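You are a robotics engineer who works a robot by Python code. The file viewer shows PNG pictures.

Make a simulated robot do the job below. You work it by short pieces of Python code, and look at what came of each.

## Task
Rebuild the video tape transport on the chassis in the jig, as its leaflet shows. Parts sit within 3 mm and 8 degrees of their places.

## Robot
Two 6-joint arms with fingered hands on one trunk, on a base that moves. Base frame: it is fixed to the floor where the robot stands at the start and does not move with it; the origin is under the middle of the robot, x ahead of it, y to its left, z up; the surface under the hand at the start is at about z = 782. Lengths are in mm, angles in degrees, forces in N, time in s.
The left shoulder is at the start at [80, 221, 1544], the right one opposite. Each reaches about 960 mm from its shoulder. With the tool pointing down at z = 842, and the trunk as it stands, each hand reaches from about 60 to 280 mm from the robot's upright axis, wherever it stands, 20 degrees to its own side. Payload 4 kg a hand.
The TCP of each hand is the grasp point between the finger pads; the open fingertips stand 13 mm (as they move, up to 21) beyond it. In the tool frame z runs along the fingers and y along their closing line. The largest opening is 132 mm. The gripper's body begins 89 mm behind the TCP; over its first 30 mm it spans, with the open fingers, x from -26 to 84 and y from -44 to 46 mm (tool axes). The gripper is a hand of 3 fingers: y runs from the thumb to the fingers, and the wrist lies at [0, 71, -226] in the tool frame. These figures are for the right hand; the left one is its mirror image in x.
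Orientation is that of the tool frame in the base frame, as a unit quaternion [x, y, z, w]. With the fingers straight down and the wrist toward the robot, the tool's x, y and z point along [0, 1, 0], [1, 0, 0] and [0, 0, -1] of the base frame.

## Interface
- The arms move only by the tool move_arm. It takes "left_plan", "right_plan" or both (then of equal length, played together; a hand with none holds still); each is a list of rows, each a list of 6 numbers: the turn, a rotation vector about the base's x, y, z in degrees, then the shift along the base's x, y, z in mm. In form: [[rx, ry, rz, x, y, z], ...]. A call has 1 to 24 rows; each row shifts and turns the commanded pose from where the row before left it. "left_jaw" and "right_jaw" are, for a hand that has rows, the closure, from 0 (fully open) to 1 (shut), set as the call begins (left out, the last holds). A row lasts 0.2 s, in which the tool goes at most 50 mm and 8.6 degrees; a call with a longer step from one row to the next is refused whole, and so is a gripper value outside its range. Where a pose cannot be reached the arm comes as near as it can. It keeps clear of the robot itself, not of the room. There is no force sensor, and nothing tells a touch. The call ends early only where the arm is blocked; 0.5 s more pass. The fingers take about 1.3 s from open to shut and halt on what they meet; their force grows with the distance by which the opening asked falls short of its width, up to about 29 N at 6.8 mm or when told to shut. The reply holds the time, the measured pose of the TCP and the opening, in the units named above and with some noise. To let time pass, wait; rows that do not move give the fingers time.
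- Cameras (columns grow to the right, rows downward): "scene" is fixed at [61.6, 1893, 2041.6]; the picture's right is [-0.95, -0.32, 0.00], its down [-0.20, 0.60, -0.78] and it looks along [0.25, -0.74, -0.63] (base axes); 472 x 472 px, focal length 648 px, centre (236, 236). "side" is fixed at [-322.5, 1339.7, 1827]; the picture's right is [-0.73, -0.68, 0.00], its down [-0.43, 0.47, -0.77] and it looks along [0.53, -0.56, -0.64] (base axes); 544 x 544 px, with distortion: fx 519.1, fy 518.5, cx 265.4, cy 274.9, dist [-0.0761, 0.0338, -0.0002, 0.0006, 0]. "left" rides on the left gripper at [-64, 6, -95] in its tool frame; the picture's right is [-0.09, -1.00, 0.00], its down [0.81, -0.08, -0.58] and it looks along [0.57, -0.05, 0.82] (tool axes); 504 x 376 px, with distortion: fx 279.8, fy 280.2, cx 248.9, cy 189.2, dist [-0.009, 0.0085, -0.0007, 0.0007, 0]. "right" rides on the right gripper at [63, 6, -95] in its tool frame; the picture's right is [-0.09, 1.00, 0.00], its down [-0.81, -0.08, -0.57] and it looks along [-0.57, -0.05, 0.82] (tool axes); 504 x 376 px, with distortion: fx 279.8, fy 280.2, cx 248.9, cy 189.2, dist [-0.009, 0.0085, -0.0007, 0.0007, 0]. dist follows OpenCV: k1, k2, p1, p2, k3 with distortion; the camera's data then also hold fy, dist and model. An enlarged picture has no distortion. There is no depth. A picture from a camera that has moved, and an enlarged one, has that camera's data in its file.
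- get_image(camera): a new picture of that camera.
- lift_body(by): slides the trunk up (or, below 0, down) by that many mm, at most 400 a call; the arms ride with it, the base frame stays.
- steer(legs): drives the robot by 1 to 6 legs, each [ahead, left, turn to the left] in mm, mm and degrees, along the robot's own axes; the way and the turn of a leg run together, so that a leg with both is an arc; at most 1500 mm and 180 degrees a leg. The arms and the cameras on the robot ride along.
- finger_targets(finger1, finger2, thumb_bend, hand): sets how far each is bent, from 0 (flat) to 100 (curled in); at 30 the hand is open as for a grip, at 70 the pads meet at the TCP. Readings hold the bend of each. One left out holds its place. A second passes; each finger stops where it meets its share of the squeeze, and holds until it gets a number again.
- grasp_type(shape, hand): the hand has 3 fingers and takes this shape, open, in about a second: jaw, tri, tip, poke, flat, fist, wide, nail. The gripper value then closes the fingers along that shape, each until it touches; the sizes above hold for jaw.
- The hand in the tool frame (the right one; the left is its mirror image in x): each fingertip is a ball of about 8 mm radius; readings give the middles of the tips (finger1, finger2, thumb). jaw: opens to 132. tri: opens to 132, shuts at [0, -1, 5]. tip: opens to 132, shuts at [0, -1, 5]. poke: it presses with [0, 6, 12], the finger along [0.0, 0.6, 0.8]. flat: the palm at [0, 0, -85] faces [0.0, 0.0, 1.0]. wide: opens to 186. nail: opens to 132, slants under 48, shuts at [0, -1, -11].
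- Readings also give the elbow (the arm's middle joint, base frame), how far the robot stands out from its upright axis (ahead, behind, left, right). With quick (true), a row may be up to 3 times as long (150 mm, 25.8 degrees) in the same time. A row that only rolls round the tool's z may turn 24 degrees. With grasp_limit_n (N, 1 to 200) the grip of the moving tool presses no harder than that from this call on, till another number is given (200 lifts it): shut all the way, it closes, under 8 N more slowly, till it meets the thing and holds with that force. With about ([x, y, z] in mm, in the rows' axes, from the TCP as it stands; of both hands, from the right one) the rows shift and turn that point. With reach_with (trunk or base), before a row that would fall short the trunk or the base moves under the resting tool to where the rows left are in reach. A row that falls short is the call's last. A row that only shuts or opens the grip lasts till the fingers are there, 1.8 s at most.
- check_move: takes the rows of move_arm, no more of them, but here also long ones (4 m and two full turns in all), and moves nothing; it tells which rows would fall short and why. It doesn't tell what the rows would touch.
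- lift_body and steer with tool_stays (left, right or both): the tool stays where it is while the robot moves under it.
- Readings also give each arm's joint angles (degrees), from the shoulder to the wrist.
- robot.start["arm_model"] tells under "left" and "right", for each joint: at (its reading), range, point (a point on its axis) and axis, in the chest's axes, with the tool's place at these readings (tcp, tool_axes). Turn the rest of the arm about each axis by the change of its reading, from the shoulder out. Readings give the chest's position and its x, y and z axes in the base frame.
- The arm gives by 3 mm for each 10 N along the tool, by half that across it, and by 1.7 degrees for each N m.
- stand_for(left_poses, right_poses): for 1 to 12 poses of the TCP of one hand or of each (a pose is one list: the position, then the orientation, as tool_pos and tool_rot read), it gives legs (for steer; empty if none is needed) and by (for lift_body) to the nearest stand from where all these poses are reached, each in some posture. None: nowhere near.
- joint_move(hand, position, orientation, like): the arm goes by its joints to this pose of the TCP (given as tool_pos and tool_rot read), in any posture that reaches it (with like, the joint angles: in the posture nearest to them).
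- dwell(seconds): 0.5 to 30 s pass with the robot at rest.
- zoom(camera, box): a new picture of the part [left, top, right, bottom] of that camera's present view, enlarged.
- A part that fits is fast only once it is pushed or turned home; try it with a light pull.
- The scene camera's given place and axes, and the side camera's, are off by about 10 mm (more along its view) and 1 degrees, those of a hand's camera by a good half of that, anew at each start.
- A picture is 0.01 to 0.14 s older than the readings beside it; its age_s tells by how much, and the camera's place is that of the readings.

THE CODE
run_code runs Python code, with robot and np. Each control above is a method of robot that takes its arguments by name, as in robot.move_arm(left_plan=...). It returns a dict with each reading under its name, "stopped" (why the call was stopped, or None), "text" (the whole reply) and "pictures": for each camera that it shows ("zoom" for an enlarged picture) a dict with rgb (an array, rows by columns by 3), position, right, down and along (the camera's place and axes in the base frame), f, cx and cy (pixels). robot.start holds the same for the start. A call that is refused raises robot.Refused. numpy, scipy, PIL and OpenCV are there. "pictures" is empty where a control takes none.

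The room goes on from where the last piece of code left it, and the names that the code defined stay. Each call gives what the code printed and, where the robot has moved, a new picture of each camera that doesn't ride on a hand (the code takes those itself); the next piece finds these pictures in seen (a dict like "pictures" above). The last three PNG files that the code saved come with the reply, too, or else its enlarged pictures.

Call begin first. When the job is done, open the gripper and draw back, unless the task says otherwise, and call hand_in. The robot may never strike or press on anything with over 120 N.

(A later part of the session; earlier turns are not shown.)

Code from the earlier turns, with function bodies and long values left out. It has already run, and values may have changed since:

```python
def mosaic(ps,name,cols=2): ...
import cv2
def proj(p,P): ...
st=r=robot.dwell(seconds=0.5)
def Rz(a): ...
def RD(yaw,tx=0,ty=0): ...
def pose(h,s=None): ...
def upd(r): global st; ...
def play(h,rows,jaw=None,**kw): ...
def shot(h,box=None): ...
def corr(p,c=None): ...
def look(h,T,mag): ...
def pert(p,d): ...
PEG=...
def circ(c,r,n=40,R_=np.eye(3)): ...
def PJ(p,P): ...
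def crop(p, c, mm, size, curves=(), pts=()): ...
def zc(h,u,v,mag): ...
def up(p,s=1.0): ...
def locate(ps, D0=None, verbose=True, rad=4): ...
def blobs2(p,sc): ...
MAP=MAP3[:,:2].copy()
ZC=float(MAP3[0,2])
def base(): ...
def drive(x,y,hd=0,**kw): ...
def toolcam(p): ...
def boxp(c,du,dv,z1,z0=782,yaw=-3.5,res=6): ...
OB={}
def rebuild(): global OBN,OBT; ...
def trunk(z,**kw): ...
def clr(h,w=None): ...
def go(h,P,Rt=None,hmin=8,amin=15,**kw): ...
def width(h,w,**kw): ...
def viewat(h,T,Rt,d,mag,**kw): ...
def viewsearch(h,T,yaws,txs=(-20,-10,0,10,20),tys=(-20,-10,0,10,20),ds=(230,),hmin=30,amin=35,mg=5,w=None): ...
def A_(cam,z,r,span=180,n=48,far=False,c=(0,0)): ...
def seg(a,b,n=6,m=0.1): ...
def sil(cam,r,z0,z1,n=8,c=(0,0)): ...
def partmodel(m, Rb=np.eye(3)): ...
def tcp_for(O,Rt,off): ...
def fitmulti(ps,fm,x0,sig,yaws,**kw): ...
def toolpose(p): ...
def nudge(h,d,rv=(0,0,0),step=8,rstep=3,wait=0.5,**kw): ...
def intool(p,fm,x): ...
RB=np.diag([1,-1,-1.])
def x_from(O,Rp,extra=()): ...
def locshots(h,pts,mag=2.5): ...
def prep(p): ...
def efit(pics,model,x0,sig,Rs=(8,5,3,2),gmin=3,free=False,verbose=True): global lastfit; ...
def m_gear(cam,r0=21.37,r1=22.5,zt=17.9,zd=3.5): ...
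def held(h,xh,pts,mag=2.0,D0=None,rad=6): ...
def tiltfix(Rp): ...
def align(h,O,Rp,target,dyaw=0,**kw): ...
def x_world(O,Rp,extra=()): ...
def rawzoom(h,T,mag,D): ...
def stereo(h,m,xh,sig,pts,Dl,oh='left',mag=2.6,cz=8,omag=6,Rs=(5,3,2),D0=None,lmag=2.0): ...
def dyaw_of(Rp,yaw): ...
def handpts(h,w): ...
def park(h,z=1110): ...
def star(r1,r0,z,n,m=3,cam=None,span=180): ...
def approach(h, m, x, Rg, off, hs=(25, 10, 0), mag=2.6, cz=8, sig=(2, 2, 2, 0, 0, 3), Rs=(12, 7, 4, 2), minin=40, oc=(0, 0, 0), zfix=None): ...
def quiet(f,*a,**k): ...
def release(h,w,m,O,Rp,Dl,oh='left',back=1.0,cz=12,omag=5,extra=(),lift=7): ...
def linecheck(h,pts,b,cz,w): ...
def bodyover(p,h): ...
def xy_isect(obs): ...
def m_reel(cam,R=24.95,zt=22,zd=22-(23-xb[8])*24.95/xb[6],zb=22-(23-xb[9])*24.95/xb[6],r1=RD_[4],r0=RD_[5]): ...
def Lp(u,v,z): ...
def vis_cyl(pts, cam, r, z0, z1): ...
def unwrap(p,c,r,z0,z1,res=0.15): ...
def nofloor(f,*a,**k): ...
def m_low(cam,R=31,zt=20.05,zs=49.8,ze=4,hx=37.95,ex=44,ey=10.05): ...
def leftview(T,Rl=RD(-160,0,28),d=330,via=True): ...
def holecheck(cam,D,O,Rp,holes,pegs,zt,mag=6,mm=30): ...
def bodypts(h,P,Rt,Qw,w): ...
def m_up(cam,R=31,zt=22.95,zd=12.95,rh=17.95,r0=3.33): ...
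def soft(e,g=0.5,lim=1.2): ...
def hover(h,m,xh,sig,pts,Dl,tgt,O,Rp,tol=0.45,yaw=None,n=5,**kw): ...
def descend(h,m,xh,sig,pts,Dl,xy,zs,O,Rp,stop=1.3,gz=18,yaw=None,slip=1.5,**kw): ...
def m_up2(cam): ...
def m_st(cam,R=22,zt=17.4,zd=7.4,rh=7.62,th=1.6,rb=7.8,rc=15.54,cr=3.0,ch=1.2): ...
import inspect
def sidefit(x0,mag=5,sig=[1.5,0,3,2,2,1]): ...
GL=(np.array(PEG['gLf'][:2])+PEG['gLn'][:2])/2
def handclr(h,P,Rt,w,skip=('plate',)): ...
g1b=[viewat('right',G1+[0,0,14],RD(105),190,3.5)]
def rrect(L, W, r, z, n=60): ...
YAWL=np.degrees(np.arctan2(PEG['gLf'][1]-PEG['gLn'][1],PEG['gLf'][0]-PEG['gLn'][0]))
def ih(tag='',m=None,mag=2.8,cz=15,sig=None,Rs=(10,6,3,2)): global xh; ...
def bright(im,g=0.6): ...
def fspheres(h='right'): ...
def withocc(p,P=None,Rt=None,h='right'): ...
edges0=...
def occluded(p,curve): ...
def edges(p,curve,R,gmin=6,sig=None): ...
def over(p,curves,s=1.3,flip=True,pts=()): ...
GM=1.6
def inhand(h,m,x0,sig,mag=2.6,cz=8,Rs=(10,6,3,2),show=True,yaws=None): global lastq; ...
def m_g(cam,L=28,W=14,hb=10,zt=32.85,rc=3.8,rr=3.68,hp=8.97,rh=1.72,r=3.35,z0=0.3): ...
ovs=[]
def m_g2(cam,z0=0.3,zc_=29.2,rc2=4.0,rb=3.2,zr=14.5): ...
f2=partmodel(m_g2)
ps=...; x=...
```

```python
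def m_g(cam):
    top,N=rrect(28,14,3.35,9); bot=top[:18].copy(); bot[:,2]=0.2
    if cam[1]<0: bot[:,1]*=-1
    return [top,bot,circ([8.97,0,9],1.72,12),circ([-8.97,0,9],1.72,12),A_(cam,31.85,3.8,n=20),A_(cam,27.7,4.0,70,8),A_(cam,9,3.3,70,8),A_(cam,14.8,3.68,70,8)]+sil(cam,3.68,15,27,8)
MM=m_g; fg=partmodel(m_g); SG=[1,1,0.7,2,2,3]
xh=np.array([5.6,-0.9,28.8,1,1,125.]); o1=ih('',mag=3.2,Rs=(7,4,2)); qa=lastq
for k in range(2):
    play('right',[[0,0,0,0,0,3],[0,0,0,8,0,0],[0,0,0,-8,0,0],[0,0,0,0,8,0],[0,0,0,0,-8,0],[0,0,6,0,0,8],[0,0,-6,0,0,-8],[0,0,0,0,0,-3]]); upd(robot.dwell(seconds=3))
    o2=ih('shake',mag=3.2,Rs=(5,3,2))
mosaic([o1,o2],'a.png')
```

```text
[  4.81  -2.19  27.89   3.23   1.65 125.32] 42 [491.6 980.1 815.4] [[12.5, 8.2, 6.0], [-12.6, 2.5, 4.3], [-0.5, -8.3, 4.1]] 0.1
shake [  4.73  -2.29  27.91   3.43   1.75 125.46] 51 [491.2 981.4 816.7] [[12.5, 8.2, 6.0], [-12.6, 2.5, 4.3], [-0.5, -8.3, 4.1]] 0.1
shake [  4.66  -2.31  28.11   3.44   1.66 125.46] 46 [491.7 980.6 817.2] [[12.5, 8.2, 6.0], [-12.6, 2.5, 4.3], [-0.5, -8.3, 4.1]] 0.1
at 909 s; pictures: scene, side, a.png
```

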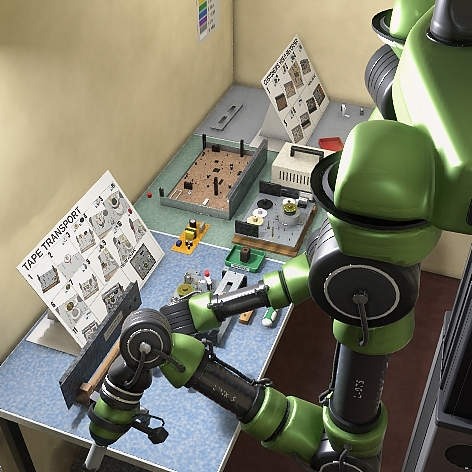

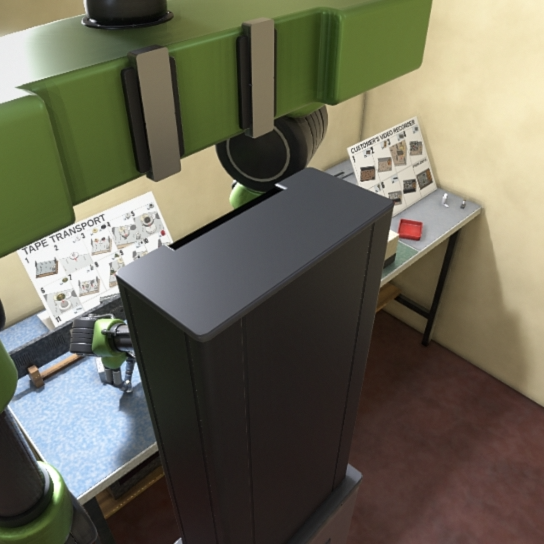

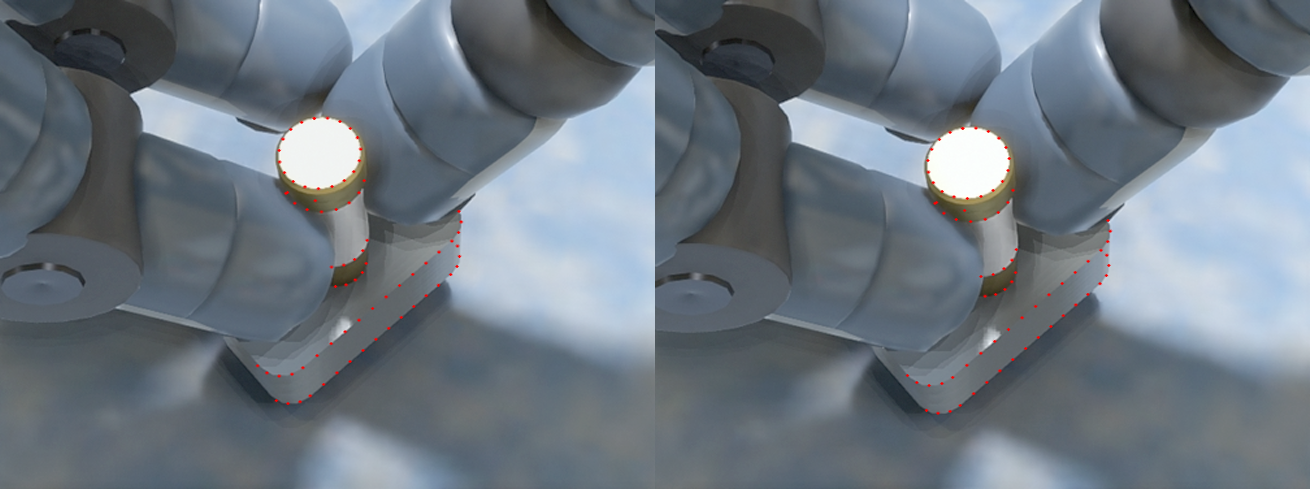

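```python
P,Rt=pose('right')
print(go('right',P+[0,0,60],Rt,step=12)); 
def Rfor(xh,yaw):
    # hand orientation that makes the held part level with the given world yaw
    return Rz(yaw)@partmodel(None,RB).PR(xh)[1].T
RgL=Rfor(xh,YAWL); print(np.round(RgL,2))
print(go('right',[440,900,985],RD(130),step=20)); ih('up',mag=3.2,Rs=(5,3,2))
drive(-45,545); trunk(1570); o1=ih('driven',mag=3.2,Rs=(5,3,2))
print(pose('right')[0],clr('right'),clr('left'))
for z in (0,5,13): print(z,handclr('right',tcp_for([GL[0],GL[1],ZC+z],RgL,xh[:3]),RgL,3,skip=('plate','p_gLf','p_gLn')),handclr('right',tcp_for([GL[0],GL[1],ZC+z],RgL,xh[:3]),RgL,14,skip=('plate','p_gLf','p_gLn')))
print(go('right',tcp_for([GL[0],GL[1],ZC+110],RgL,xh[:3]),RgL,step=20))
print(go('right',tcp_for([GL[0],GL[1],ZC+48],RgL,xh[:3]),RgL,step=12))
o2=ih('above',mag=3.2,Rs=(5,3,2))
mosaic([o2,up(shot('right'),1.3)],'a.png')
```

```text
((15, 'tuner'), (143, 'panel'), 30.0)
[[-0.63 -0.77 -0.06]
 [-0.77  0.63  0.02]
 [ 0.03  0.06 -1.  ]]
((56, 'tuner'), (207, 'panel'), 29.7)
up [  4.51  -2.41  28.09   3.59   1.88 125.49] 47 [440.1 899.9 985.4] [[11.9, 7.4, 5.0], [-12.6, 2.5, 4.3], [-0.5, -8.3, 4.1]] 0.1
base [-47.4 535.8  -0.3] [-41.3, 541.1, 1548.4]
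chest [-41.8, 537.5, 1567.9]
driven [  4.51  -2.4   28.18   3.55   1.79 125.43] 49 [ 382.6  332.  1005.5] [[11.9, 7.4, 5.0], [-12.6, 2.5, 4.3], [-0.5, -8.3, 4.1]] 0.1
[ 382.6  332.  1005.5] ((116, 'stator'), (308, 'stator')) ((283, 'ref'), (405, 'tools'))
0 [(11.9, 'up'), (12.4, 'p_pinch')] [(10.2, 'p_pinch2'), (11.7, 'up')]
5 [(12.4, 'p_pinch'), (12.5, 'up')] [(12.1, 'up'), (13.5, 'p_pinch')]
13 [(12.4, 'p_pinch'), (13.7, 'up')] [(12.9, 'up'), (13.5, 'p_pinch')]
((77, 'stator'), (271, 'stator'), 31.1)
((28, 'stator'), (213, 'stator'), 35.2)
above [  4.63  -2.42  27.89   3.63   1.87 125.47] 53 [399.1 431.5 892.3] [[11.9, 7.4, 5.0], [-12.6, 2.5, 4.3], [-0.5, -8.3, 4.1]] 0.1
at 921 s; pictures: scene, side, a.png
```

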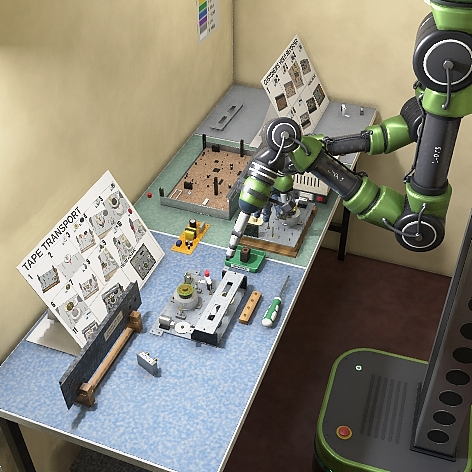

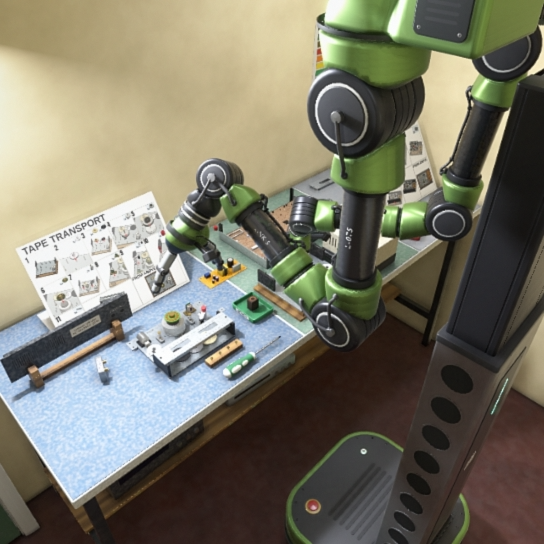

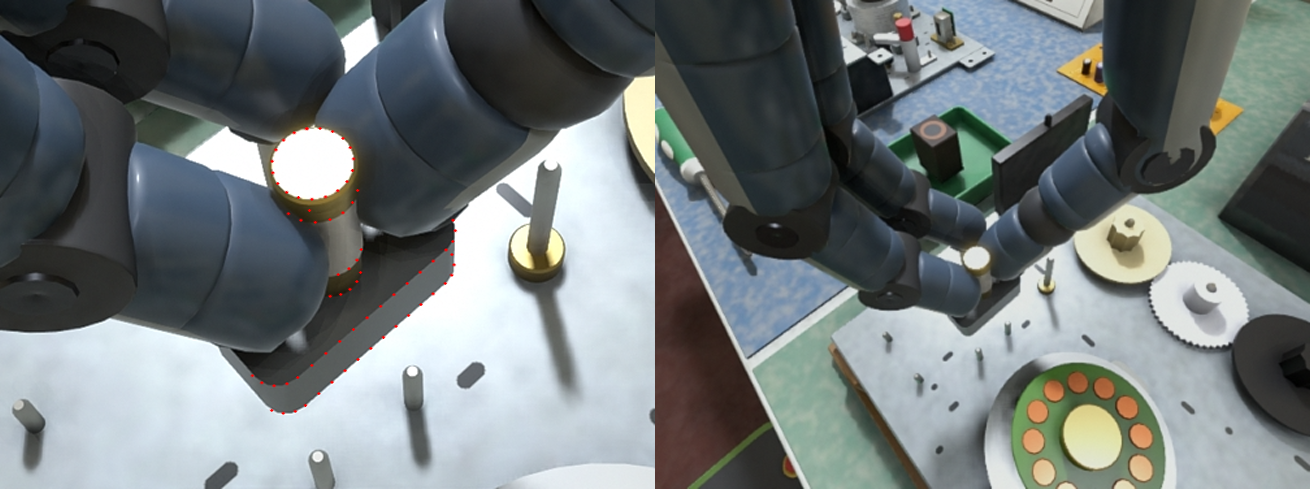

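```python
def stereo(h,m,xh,sig,pts,Dl,oh='left',mag=2.6,cz=8,omag=6,Rs=(7,4,2),D0=None,lmag=2.0):
    fmw=partmodel(m); O,Rp,D=held(h,xh,pts,lmag,D0); c=O+Rp@[0,0,cz]
    pa=rawzoom(h,c,mag,D); pb=rawzoom(oh,c,omag,Dl); x0=x_world(O,Rp,xh[6:])
    P,Rt=toolpose(pa); withocc(pa,P,Rt,h); withocc(pb,P,Rt,h)
    xa,_=efit([pa],fmw,x0,np.array(sig)*0.5,Rs=Rs[1:],gmin=GM); x,_=efit([pa,pb],fmw,xa,sig,Rs=Rs,gmin=GM)
    O,Rp=fmw.PR(x); xh=x_from(*intool(pa,fmw,x),x[6:])
    global lastpics; lastpics=(pa,pb,D)
    return O,Rp,xh,[over(pa,fmw(x,pa)),over(pb,fmw(x,pb))],pb
Dl=leftview([GL[0],GL[1],ZC+20],RD(-178,0,25),d=320)
PTS=[[362,425,ZC],[432,425,ZC],[425,335,ZC]]
KW=dict(mag=3.0,cz=10,omag=6,lmag=2.2)
O,Rp,xh,ov,pb=stereo('right',m_g,xh,SG,PTS,Dl,**KW)
print(O-[GL[0],GL[1],ZC],tiltfix(Rp),dyaw_of(Rp,YAWL),xh)
mosaic(ov+[up(shot('left'),1.3)],'a.png')
```

```text
((216, 'ref'), (409, 'tools'), 13.1)
((100, 'ref'), (282, 'tools'), 10.3)
locate n 13 D [-0.02  0.07 -0.07  0.44 -1.05  0.35] rms 0.58 sd [0.09 0.08 0.11]
locate n 8 D [-0.   -0.19 -0.18  0.48  1.2  -0.47] rms 0.92 sd [0.14 0.08 0.06]
fit [395.86 426.62 864.44   0.34  -0.64  -3.77] inl 57 / 150 med 0.15 sd [0.08 0.06 0.21 0.1  0.14 0.14]
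fit [395.86 426.7  864.15   0.25  -0.44  -3.6 ] inl 82 / 300 med 0.25 sd [0.05 0.02 0.03 0.07 0.12 0.15]
[-0.29  2.25 47.53] [-0.25  0.44  0.  ] -0.21261424767962467 [  4.48  -2.5   28.19   3.67   1.79 125.65]
at 926 s; pictures: scene, side, a.png
```

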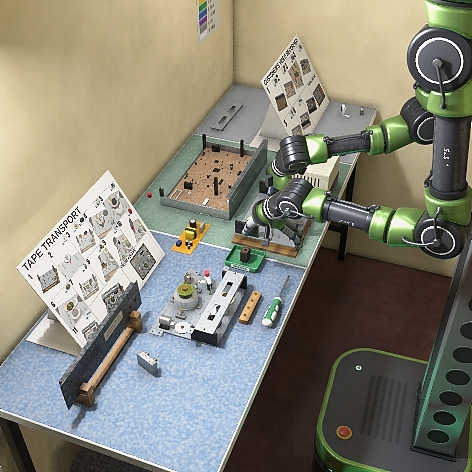

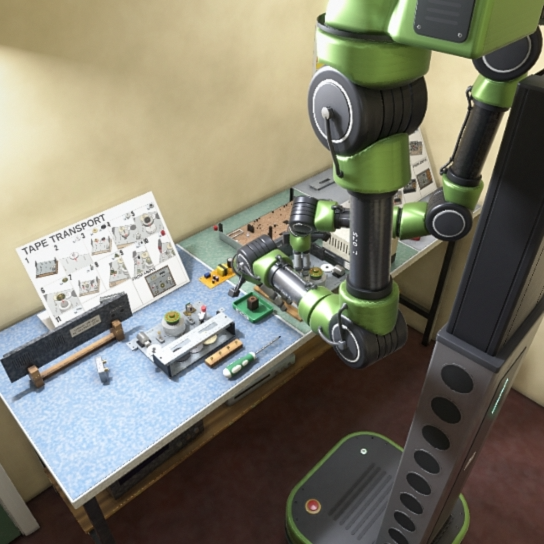

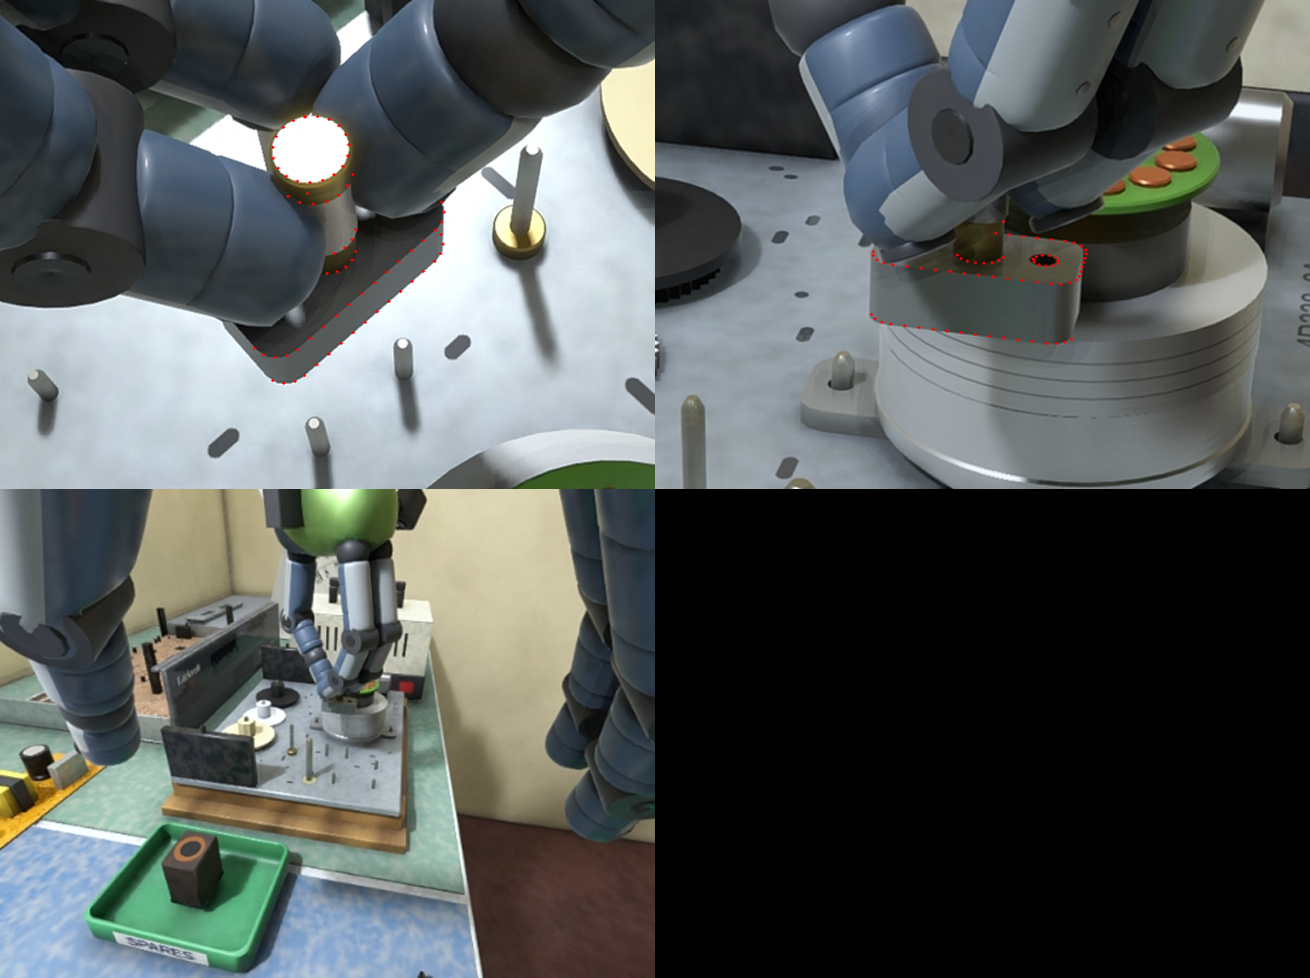

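```python
O,Rp,xh,ov=quiet(hover,'right',m_g,xh,SG,PTS,Dl,np.array([GL[0],GL[1],ZC+32]),O,Rp,yaw=YAWL,n=1,**KW)
def pegcurves(p,k,rt=0.75,tp=2.0):
    g=PEG[k]; c=np.array(g[:2]); cam=p['position']
    return [circ([g[0],g[1],ZC+g[3]],rt,14),A_(cam,ZC,g[2],90,10,c=c)]+[seg(s[0],s[-1],6,0) for s in sil(cam,g[2],ZC,ZC+g[3]-tp,6,c=c)]
def pegcheck(keys,cams,mm=14,size=320):
    ims=[]
    for cam,D in cams:
        p=rawzoom(cam,np.mean([[PEG[k][0],PEG[k][1],ZC+PEG[k][3]/2] for k in keys],0),6 if cam=='left' else 4.5,D)
        for k in keys:
            g=PEG[k]; ims.append(crop(p,[g[0],g[1],ZC+g[3]-min(6,g[3]/2)],mm if cam=='right' else 18,size,pegcurves(p,k))[::-1,::-1])
    return ims
ims=pegcheck(['gLf','gLn'],[('right',lastpics[2]),('left',Dl)])
mosaic([np.hstack(ims),np.hstack(ov)],'a.png',cols=1)
```

```text
>> hover err [0.35 0.32 0.07] tilt [-0.24  0.96] dyaw -0.08 | inl 74 / 300 med 0.26  | ['locate n 8 ']
at 927 s; pictures: scene, side, a.png
```

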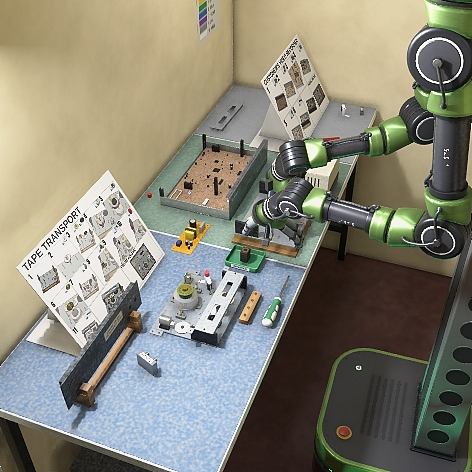

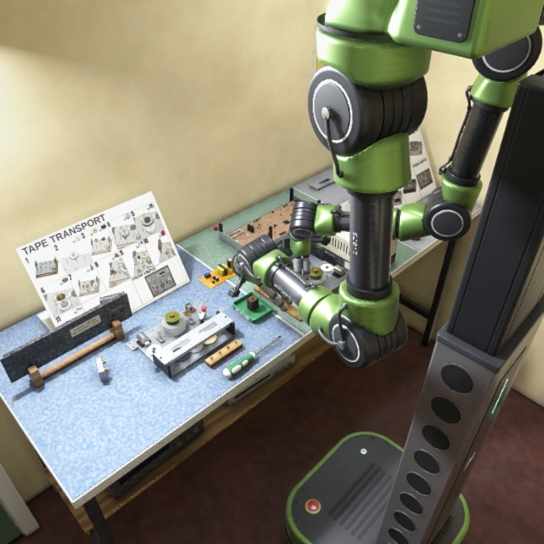

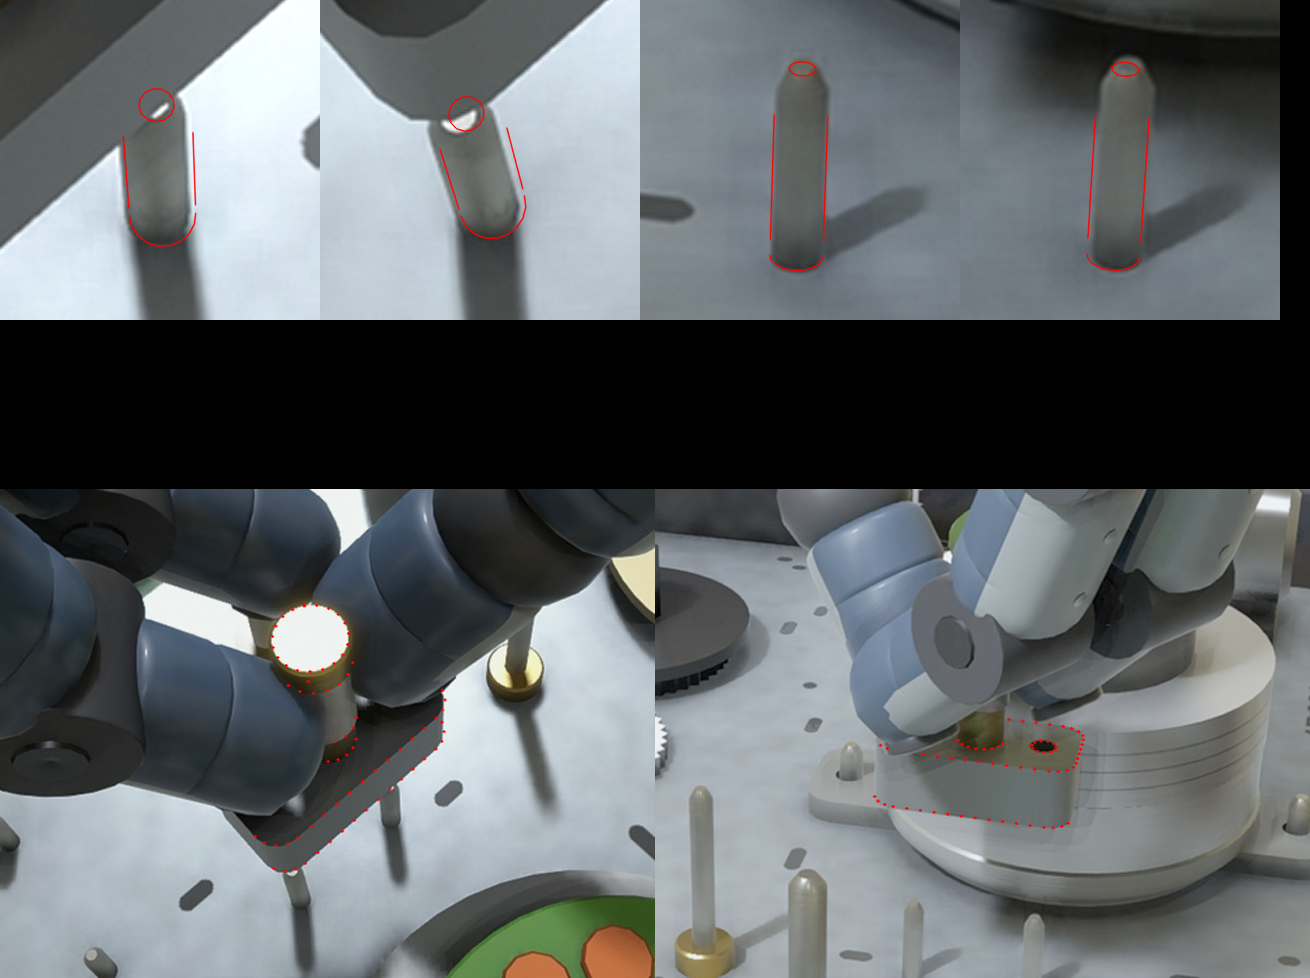

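```python
GLt=GL+[-0.15,0.2]
O,Rp,xh,ov=quiet(hover,'right',m_g,xh,SG,PTS,Dl,np.array([GLt[0],GLt[1],ZC+19]),O,Rp,yaw=YAWL,n=1,**KW)
O,Rp,xh,ov=quiet(hover,'right',m_g,xh,SG,PTS,Dl,np.array([GLt[0],GLt[1],ZC+15]),O,Rp,yaw=YAWL,tol=0.35,n=5,**KW)
print(O-[GLt[0],GLt[1],ZC],xh)
mosaic(ov,'a.png')
```

```text
>> hover err [-0.64 -0.75  0.28] tilt [ 0.08 -0.95] dyaw -0.01 | inl 73 / 300 med 0.24  | ['locate n 8 ']
>> hover err [-0.48 -1.38  0.62] tilt [-0.01 -0.18] dyaw -0.23 | inl 87 / 300 med 0.22  | ['locate n 9 ']
>> hover err [-0.   -0.26  0.93] tilt [0.17 0.05] dyaw -0.28 | inl 98 / 300 med 0.29  | ['locate n 9 ']
[-0.   -0.26 15.93] [  4.39  -2.54  28.45   3.74   1.69 125.69]
at 931 s; pictures: scene, side, a.png
```

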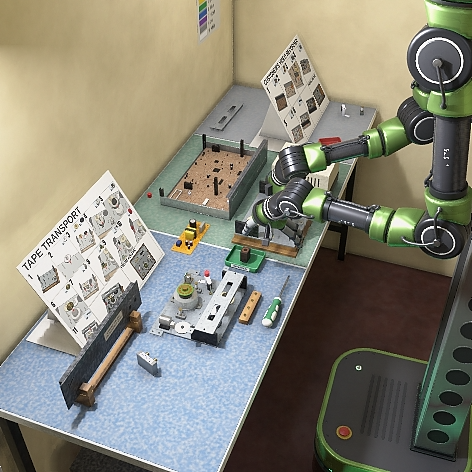

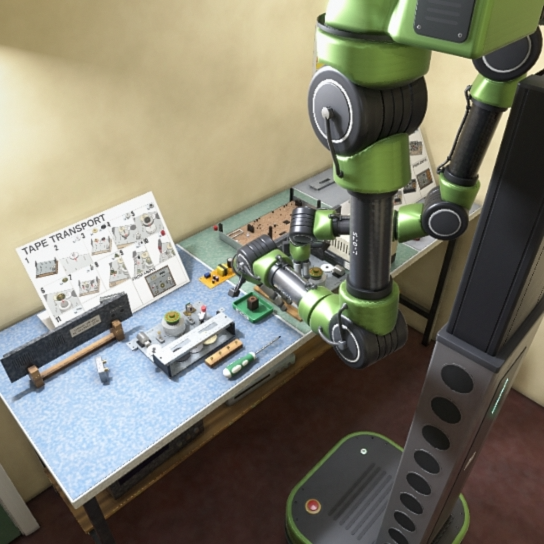

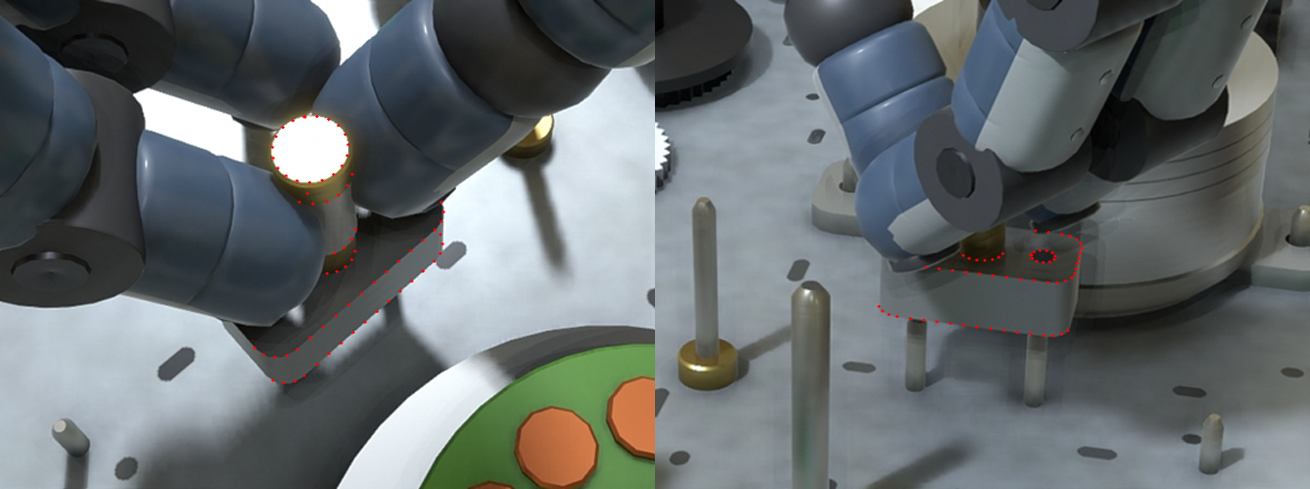

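```python
O,Rp,xh,ov=quiet(descend,'right',m_g,xh,SG,PTS,Dl,GLt,[ZC+13.6,ZC+11.8,ZC+10,ZC+7.5],O,Rp,stop=1.3,gz=0,yaw=YAWL,slip=1.2,**KW)
print(O-[GLt[0],GLt[1],ZC],xh)
mosaic(ov,'a.png')
```

```text
>> z-target -0.22 z-ZC 13.38 err [-0.16 -0.42] tilt [ 0.04 -0.12] dyaw 0.33 slip [-0.01  0.04  0.11 -0.03 -0.05 -0.13] | inl 89 / 300 med 0.22  | ['locate n 9 ']
>> z-target -0.16 z-ZC 11.64 err [-0.43  0.42] tilt [ 0.06 -0.19] dyaw 0.35 slip [-0.03  0.01  0.16  0.   -0.09 -0.02] | inl 85 / 300 med 0.19  | ['locate n 7 ']
>> z-target 0.07 z-ZC 10.07 err [-0.38  0.24] tilt [0.14 0.01] dyaw -0.22 slip [ 0.01 -0.1  -0.24  0.12  0.23  0.1 ] | inl 85 / 300 med 0.19  | ['locate n 7 ']
>> z-target 0.05 z-ZC 7.55 err [0.08 0.32] tilt [0.86 0.74] dyaw -0.17 slip [ 0.45 -0.08 -0.8   0.23 -0.1   0.02] | inl 68 / 300 med 0.2 s | ['locate n 6 ']
[0.08 0.32 7.55] [  4.82  -2.67  27.68   4.06   1.67 125.65]
at 935 s; pictures: scene, side, a.png
```

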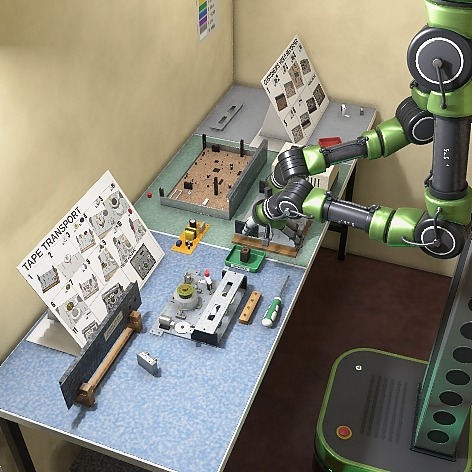

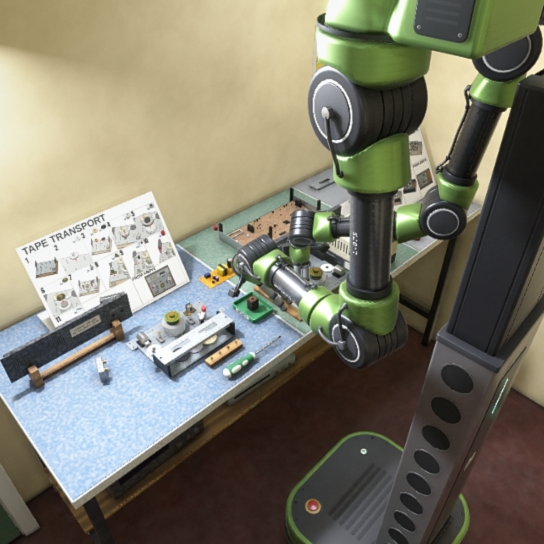

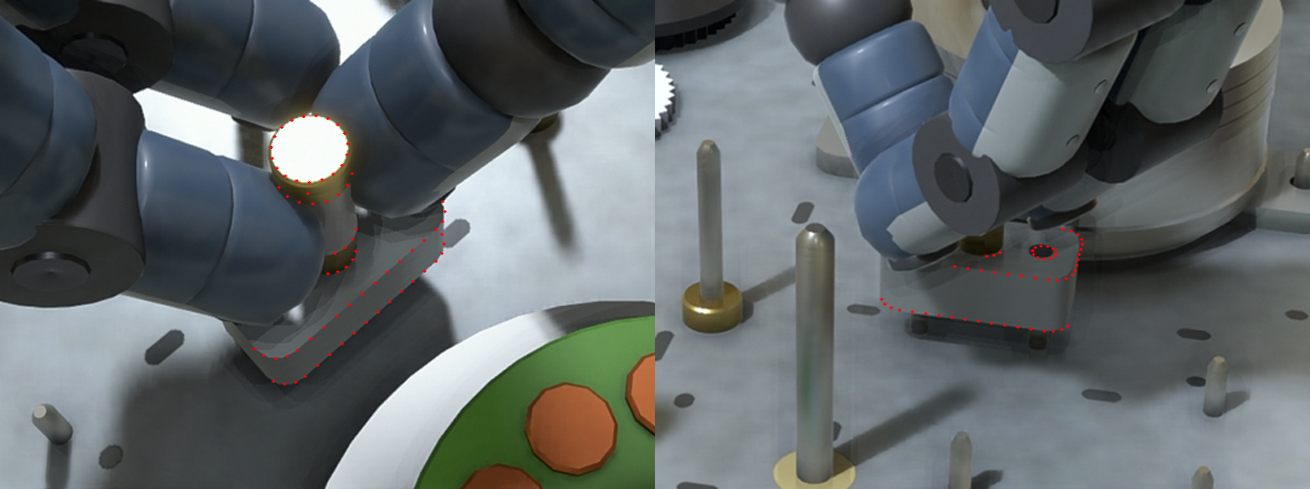

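```python
def sidez(m,x0,mag=6,cz=8,sig=[0.5,0,2,1,1,0],Rs=(7,4,2),h='right'):
    f_=partmodel(m); pb=rawzoom('left',x0[:3]+[0,0,cz],mag,Dl); P,Rt=toolpose(pert(corr(shot(h)),lastpics[2])); withocc(pb,P,Rt,h)
    x,_=efit([pb],f_,x0,np.r_[sig,np.zeros(len(x0)-6)],Rs=Rs,verbose=False,gmin=GM); print('side',x[:3]-[0,0,ZC],x[3:6],lastfit['inl'])
    return x,over(pb,f_(x,pb))
xs_=np.r_[GLt,O[2],0,0,YAWL]; ovs=[]
for dz in (-2.5,-2.5,-2.0):
    nudge('right',[0,0,dz],step=1.5); xs_[2]+=dz; xs_,o1=sidez(m_g,xs_); o2=ih('',mag=3.2,Rs=(5,3,2))
mosaic([o1,o2],'a.png')
```

```text
side [396.18 424.65   4.73] [ 0.12  0.43 -3.81] 27
 [  4.48  -2.58  28.22   3.82   1.79 125.63] 57 [400.5 427.6 850.3] [[11.9, 7.4, 5.0], [-12.6, 2.5, 4.3], [-0.5, -8.3, 4.1]] 0.1
side [396.31 424.65   2.61] [ 0.34  1.65 -3.81] 34
 [  4.9   -2.11  28.19   2.79   0.84 125.54] 55 [401.7 428.7 848.3] [[11.9, 7.4, 5.0], [-12.6, 2.5, 4.3], [-0.5, -8.3, 4.1]] 0.1
side [396.02 424.65  -0.02] [-0.51  1.82 -3.81] 19
 [  5.27  -3.12  27.75   4.99   0.52 125.59] 55 [400.4 429.8 844.5] [[11.9, 7.4, 5.0], [-12.6, 2.5, 4.3], [-0.5, -8.3, 4.1]] 0.1
at 939 s; pictures: scene, side, a.png
```

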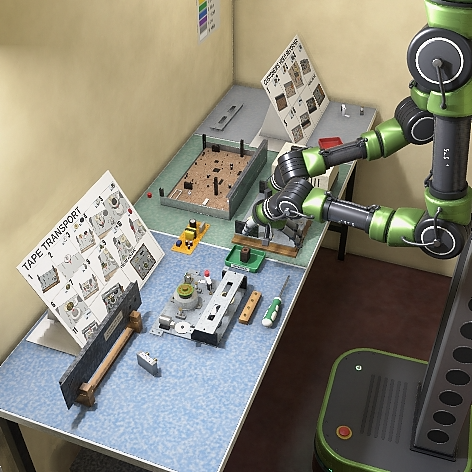

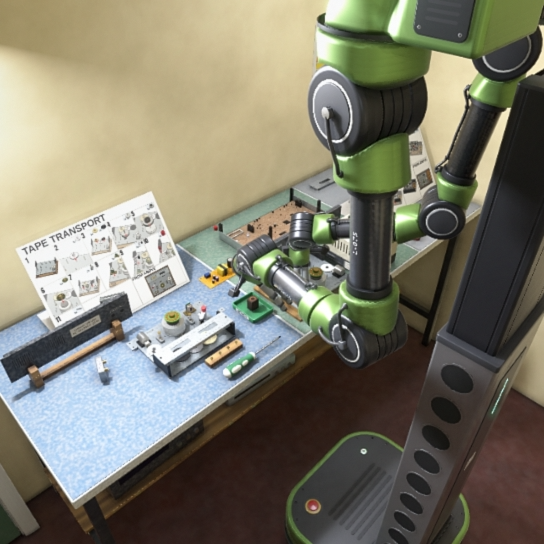

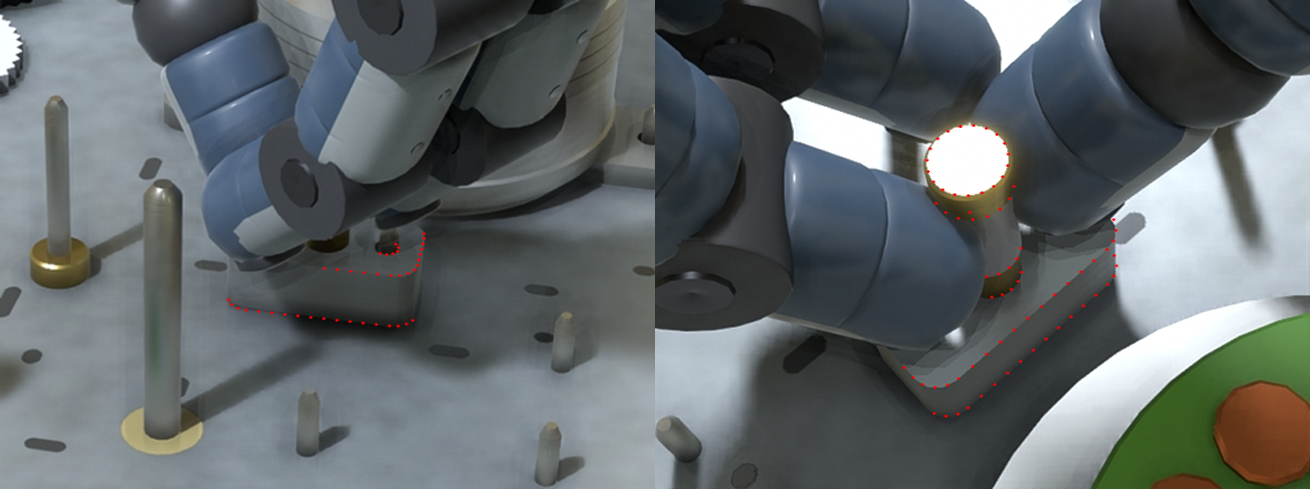

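```python
nudge('right',[0,0,-1.0],step=1.5); o2=ih('press',mag=3.2,Rs=(5,3,2))
nudge('right',[0,0,1.0],step=1.5)
width('right',13,grasp_limit_n=200); upd(robot.dwell(seconds=0.7)); o2=ih('open',mag=3.0,Rs=(9,5,3,2))
nudge('right',[0,0,14],step=3)
xs_,o1=sidez(m_g,np.r_[GLt,ZC,0,0,YAWL])
xh[2]+=14; o3=ih('up',mag=3.0,Rs=(9,5,3,2))
mosaic([o2,o1,o3,up(lastq,1.3)],'a.png')
```

```text
press [  4.96  -2.93  27.62   4.55   1.32 125.56] 47 [400.4 428.2 843.6] [[11.9, 7.4, 5.0], [-12.6, 2.5, 4.3], [-0.5, -8.3, 4.1]] 0.1
open [  5.01  -2.81  29.21   3.59   1.94 123.16] 72 [400.9 428.7 844.6] [[12.1, 14.7, 5.1], [-12.4, 14.2, 4.8], [0.7, -14.6, 4.1]] 13.1
side [396.11 424.65   0.  ] [ 0.   -1.08 -3.81] 56
up [  3.73  -3.61  42.97   3.73   1.97 123.2 ] 92 [399.1 428.6 858.2] [[12.1, 14.7, 5.1], [-12.4, 14.2, 4.8], [0.7, -14.6, 4.1]] 13.1
at 944 s; pictures: scene, side, a.png
```

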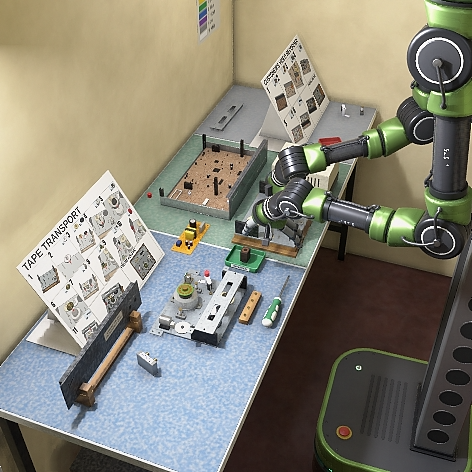

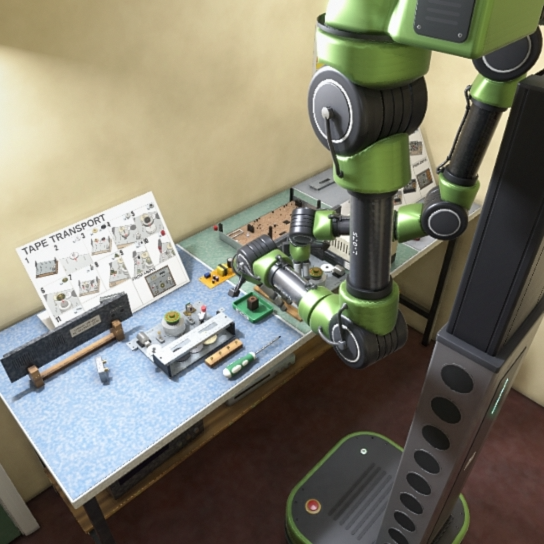

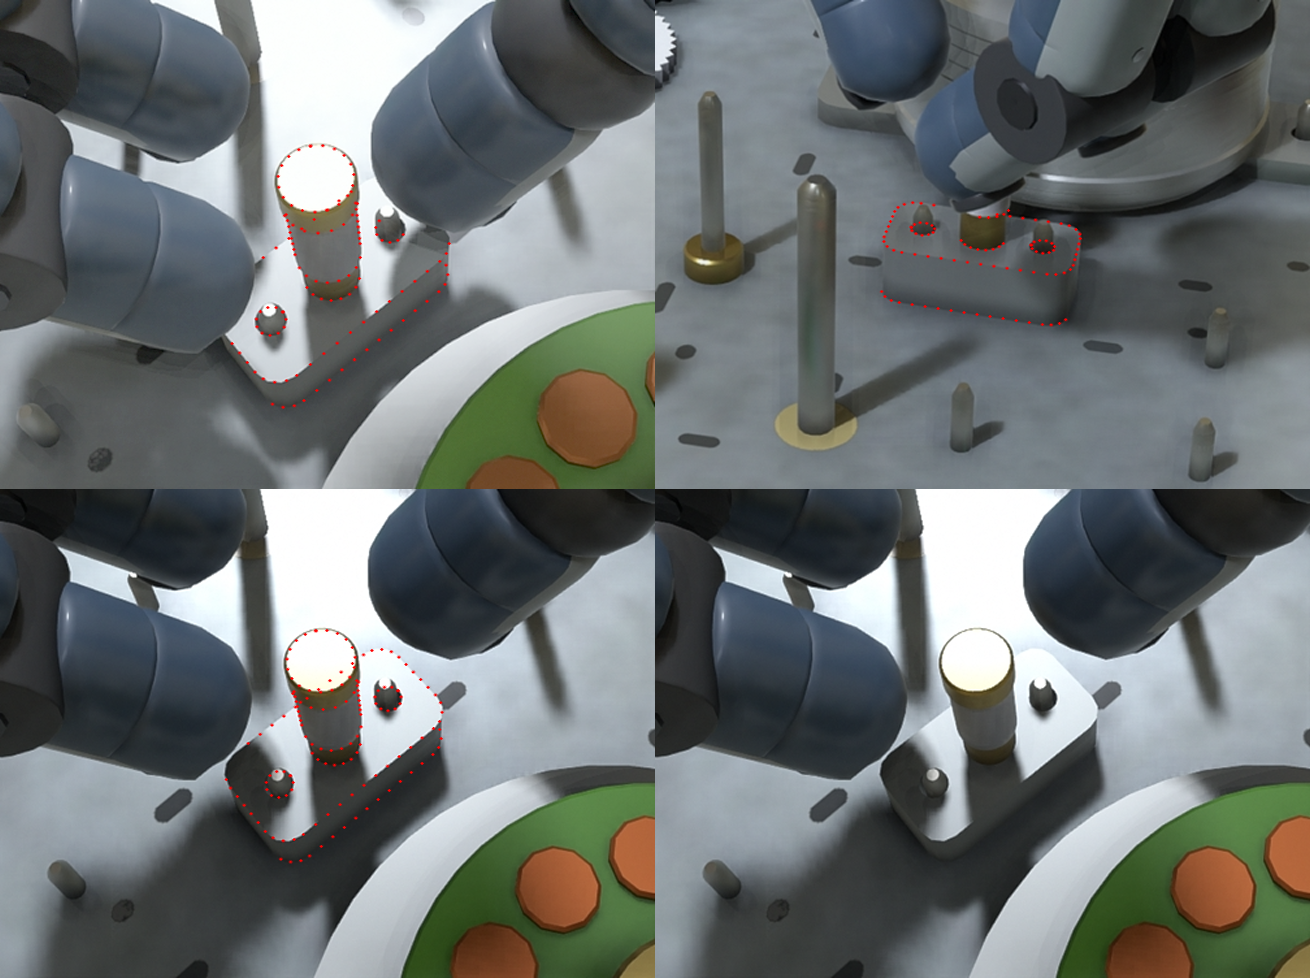

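```python
nudge('right',[0,0,25],step=8)
def guideOB(G,yaw): return np.concatenate([boxp(G,28,14,ZC+9,ZC,yaw,3)]+[circ([G[0],G[1],ZC+z],4,8) for z in range(12,33,4)])
OB['guideL']=guideOB(GL,YAWL); rebuild()
P,Rt=pose('right'); print(go('right',[P[0],P[1],990],Rt))
b=base()
print(go('left',[b[0]+400,b[1]+130,1050],RD(-135,0,20))); print(park('left'))
print(go('right',[b[0]+420,b[1]-200,1040],RD(100)))
trunk(1546)
print(pose('right')[0],pose('left')[0])
for k in ('stab','leaf2','redtray','case'): print(k,OB[k].min(0),OB[k].max(0))
drive(-50,50)
print(clr('right'),clr('left'))
G2=np.array([284,-425,782.])
for r in viewsearch('right',G2+[0,0,14],(30,45,60,75,90),txs=(0,10,20,30),tys=(-20,-10,0,10),ds=(220,),hmin=25)[:60]: print(r)
```

```text
((30, 'stator'), (217, 'stator'), 29.3)
((109, 'ref'), (299, 'tools'), 19.0)
((213, 'ref'), (407, 'tools'), 13.3)
((108, 'stator'), (305, 'stator'), 7.5)
chest [-42.6, 538.4, 1548.1]
[ 373.1  334.1 1019.1] [ 374.3  835.2 1113.1]
stab [291.  56. 782.] [490. 214. 926.]
leaf2 [ 423. -468.  782.] [ 640.  -35. 1050.]
redtray [ 297.04 -202.96  782.  ] [402.96 -97.04 803.  ]
case [552.     5.53 782.  ] [810.41 383.   873.  ]
base [-49.2  56.1  -0.3] [-47.3, 57.8, 1548.9]
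((162, 'leaf2'), (217, 'wall')) ((214, 'stab'), (313, 'stab'))
(30, 0, -20, 220, -64, 55, (95, 'wall'), (176, 'wall'), 21.1)
(30, 0, -10, 220, -64, 45, (79, 'wall'), (134, 'wall'), 15.9)
(30, 0, 0, 220, -65, 35, (55, 'wall'), (90, 'wall'), 10.0)
(30, 10, -20, 220, -70, 56, (105, 'wall'), (196, 'leaf2'), 11.7)
(30, 10, -10, 220, -74, 46, (91, 'wall'), (162, 'wall'), 7.6)
(45, 0, -20, 220, -49, 55, (68, 'wall'), (162, 'wall'), 36.7)
(45, 0, -10, 220, -49, 45, (56, 'wall'), (129, 'wall'), 28.4)
(45, 0, 0, 220, -50, 35, (42, 'wall'), (94, 'wall'), 20.0)
(45, 10, -20, 220, -55, 56, (82, 'wall'), (197, 'wall'), 25.6)
(45, 10, -10, 220, -59, 46, (72, 'wall'), (167, 'wall'), 19.4)
(45, 10, 0, 220, -64, 37, (59, 'wall'), (134, 'wall'), 13.1)
(45, 10, 10, 220, -71, 28, (45, 'wall'), (98, 'wall'), 7.5)
(45, 20, -20, 220, -62, 58, (96, 'wall'), (172, 'redtray'), 15.9)
(45, 20, -10, 220, -67, 50, (87, 'wall'), (180, 'leaf2'), 11.3)
(45, 20, 0, 220, -75, 41, (77, 'wall'), (150, 'leaf2'), 6.5)
(45, 30, -20, 220, -67, 62, (95, 'redtray'), (140, 'redtray'), 8.1)
(60, 0, -20, 220, -34, 55, (40, 'wall'), (137, 'wall'), 39.6)
(60, 0, -10, 220, -34, 45, (31, 'wall'), (115, 'wall'), 43.1)
(60, 10, -20, 220, -40, 56, (56, 'wall'), (179, 'wall'), 40.7)
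(60, 10, -10, 220, -44, 46, (50, 'wall'), (160, 'wall'), 34.8)
(60, 10, 0, 220, -49, 37, (42, 'wall'), (139, 'wall'), 25.4)
(60, 10, 10, 220, -56, 28, (33, 'wall'), (116, 'wall'), 17.5)
(60, 20, -20, 220, -47, 58, (72, 'wall'), (184, 'redtray'), 32.5)
(60, 20, -10, 220, -52, 50, (69, 'wall'), (197, 'redtray'), 25.2)
(60, 20, 0, 220, -60, 41, (63, 'wall'), (183, 'wall'), 18.1)
(60, 20, 10, 220, -70, 33, (56, 'wall'), (150, 'leaf2'), 11.8)
(60, 30, -20, 220, -52, 62, (89, 'wall'), (148, 'redtray'), 21.4)
(60, 30, -10, 220, -59, 54, (88, 'wall'), (161, 'redtray'), 16.1)
(60, 30, 0, 220, -68, 47, (84, 'wall'), (157, 'leaf2'), 10.9)
(60, 30, 10, 220, -80, 41, (78, 'wall'), (115, 'leaf2'), 6.1)
(75, 10, -20, 220, -25, 56, (28, 'wall'), (148, 'wall'), 37.1)
(75, 10, -10, 220, -29, 46, (27, 'wall'), (143, 'wall'), 42.0)
(75, 20, -20, 220, -32, 58, (46, 'wall'), (190, 'wall'), 37.4)
(75, 20, -10, 220, -37, 50, (48, 'wall'), (188, 'wall'), 42.4)
(75, 20, 0, 220, -45, 41, (48, 'wall'), (183, 'wall'), 33.0)
(75, 20, 10, 220, -55, 33, (46, 'wall'), (174, 'wall'), 23.8)
(75, 30, -20, 220, -37, 62, (65, 'wall'), (175, 'redtray'), 40.1)
(75, 30, -10, 220, -44, 54, (69, 'wall'), (172, 'redtray'), 32.4)
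(75, 30, 0, 220, -53, 47, (71, 'wall'), (175, 'redtray'), 24.1)
(75, 30, 10, 220, -65, 41, (71, 'wall'), (164, 'leaf2'), 16.9)
(90, 20, -10, 220, -22, 50, (26, 'wall'), (161, 'wall'), 37.7)
(90, 20, 0, 220, -30, 41, (32, 'wall'), (170, 'wall'), 43.0)
(90, 20, 10, 220, -40, 33, (36, 'wall'), (175, 'wall'), 38.8)
(90, 30, -20, 220, -22, 62, (38, 'wall'), (187, 'wall'), 34.8)
(90, 30, -10, 220, -29, 54, (47, 'wall'), (198, 'redtray'), 37.9)
(90, 30, 0, 220, -38, 47, (55, 'wall'), (187, 'redtray'), 42.1)
(90, 30, 10, 220, -50, 41, (61, 'wall'), (181, 'redtray'), 30.9)
at 957 s; pictures: scene, side
```

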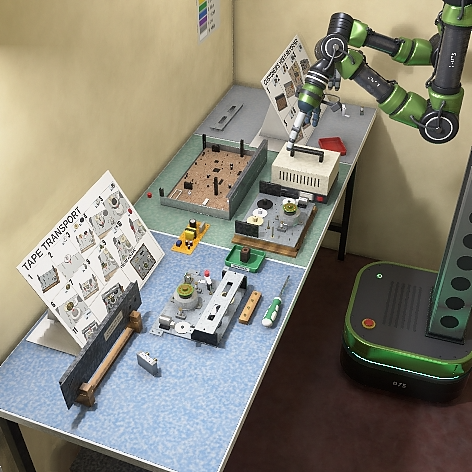

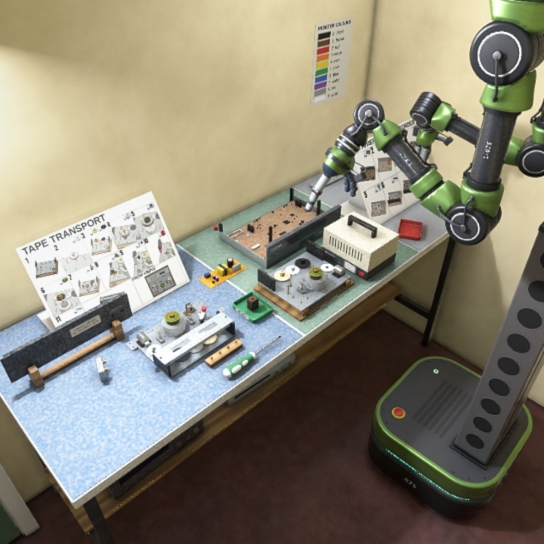

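```python
width('right',40,grasp_limit_n=200)
print(go('right',[290,-230,990],RD(70,15,0)))
PA=np.array([345,-410,782.])
g2=[];pa_=[];fulls=[]
for Rt in (RD(60,15,-10),RD(90,25,10),RD(40,0,-10)):
    g2.append(viewat('right',(G2+PA)/2+[0,0,14],Rt,230,1.0)); fulls.append(g2.pop())
    g2.append(corr(look('right',G2+[0,0,14],4.5))); pa_.append(corr(look('right',PA+[0,0,14],4)))
mosaic([up(p,1.3) for p in g2]+[up(fulls[0],1.3)],'a.png')
mosaic([up(p,1.3) for p in pa_]+[up(fulls[1],1.3)],'b.png')
```

```text
Traceback (most recent call last):
  File "code153", line 2, in <module>
    print(go('right',[290,-230,990],RD(70,15,0)))
          ~~^^^^^^^^^^^^^^^^^^^^^^^^^^^^^^^^^^^^
  File "code40", line 63, in go
    e=goto(h,P,Rt,**kw); return c
  File "code17", line 9, in goto
    if 'every row is in reach' not in c['text']: raise Exception('check: '+c['text'])
                                                 ^^^^^^^^^^^^^^^^^^^^^^^^^^^^^^^^^^^^
Exception: check: right hand would fall short: row 4, 5 (row 4: joint 5 at its end (1 is at the shoulder); short by 18.0 mm and 6.0 degrees; the last pose is in reach with the trunk moved by -650.0 mm; with reach_with the robot looks for a place from which the rows are in reach)
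right fingertips at the last pose, as now bent (base frame): [[287.0, -203.0, 979.0], [310.0, -210.0, 979.0], [280.0, -258.0, 994.0]]
at 958 s; pictures: scene, side
```

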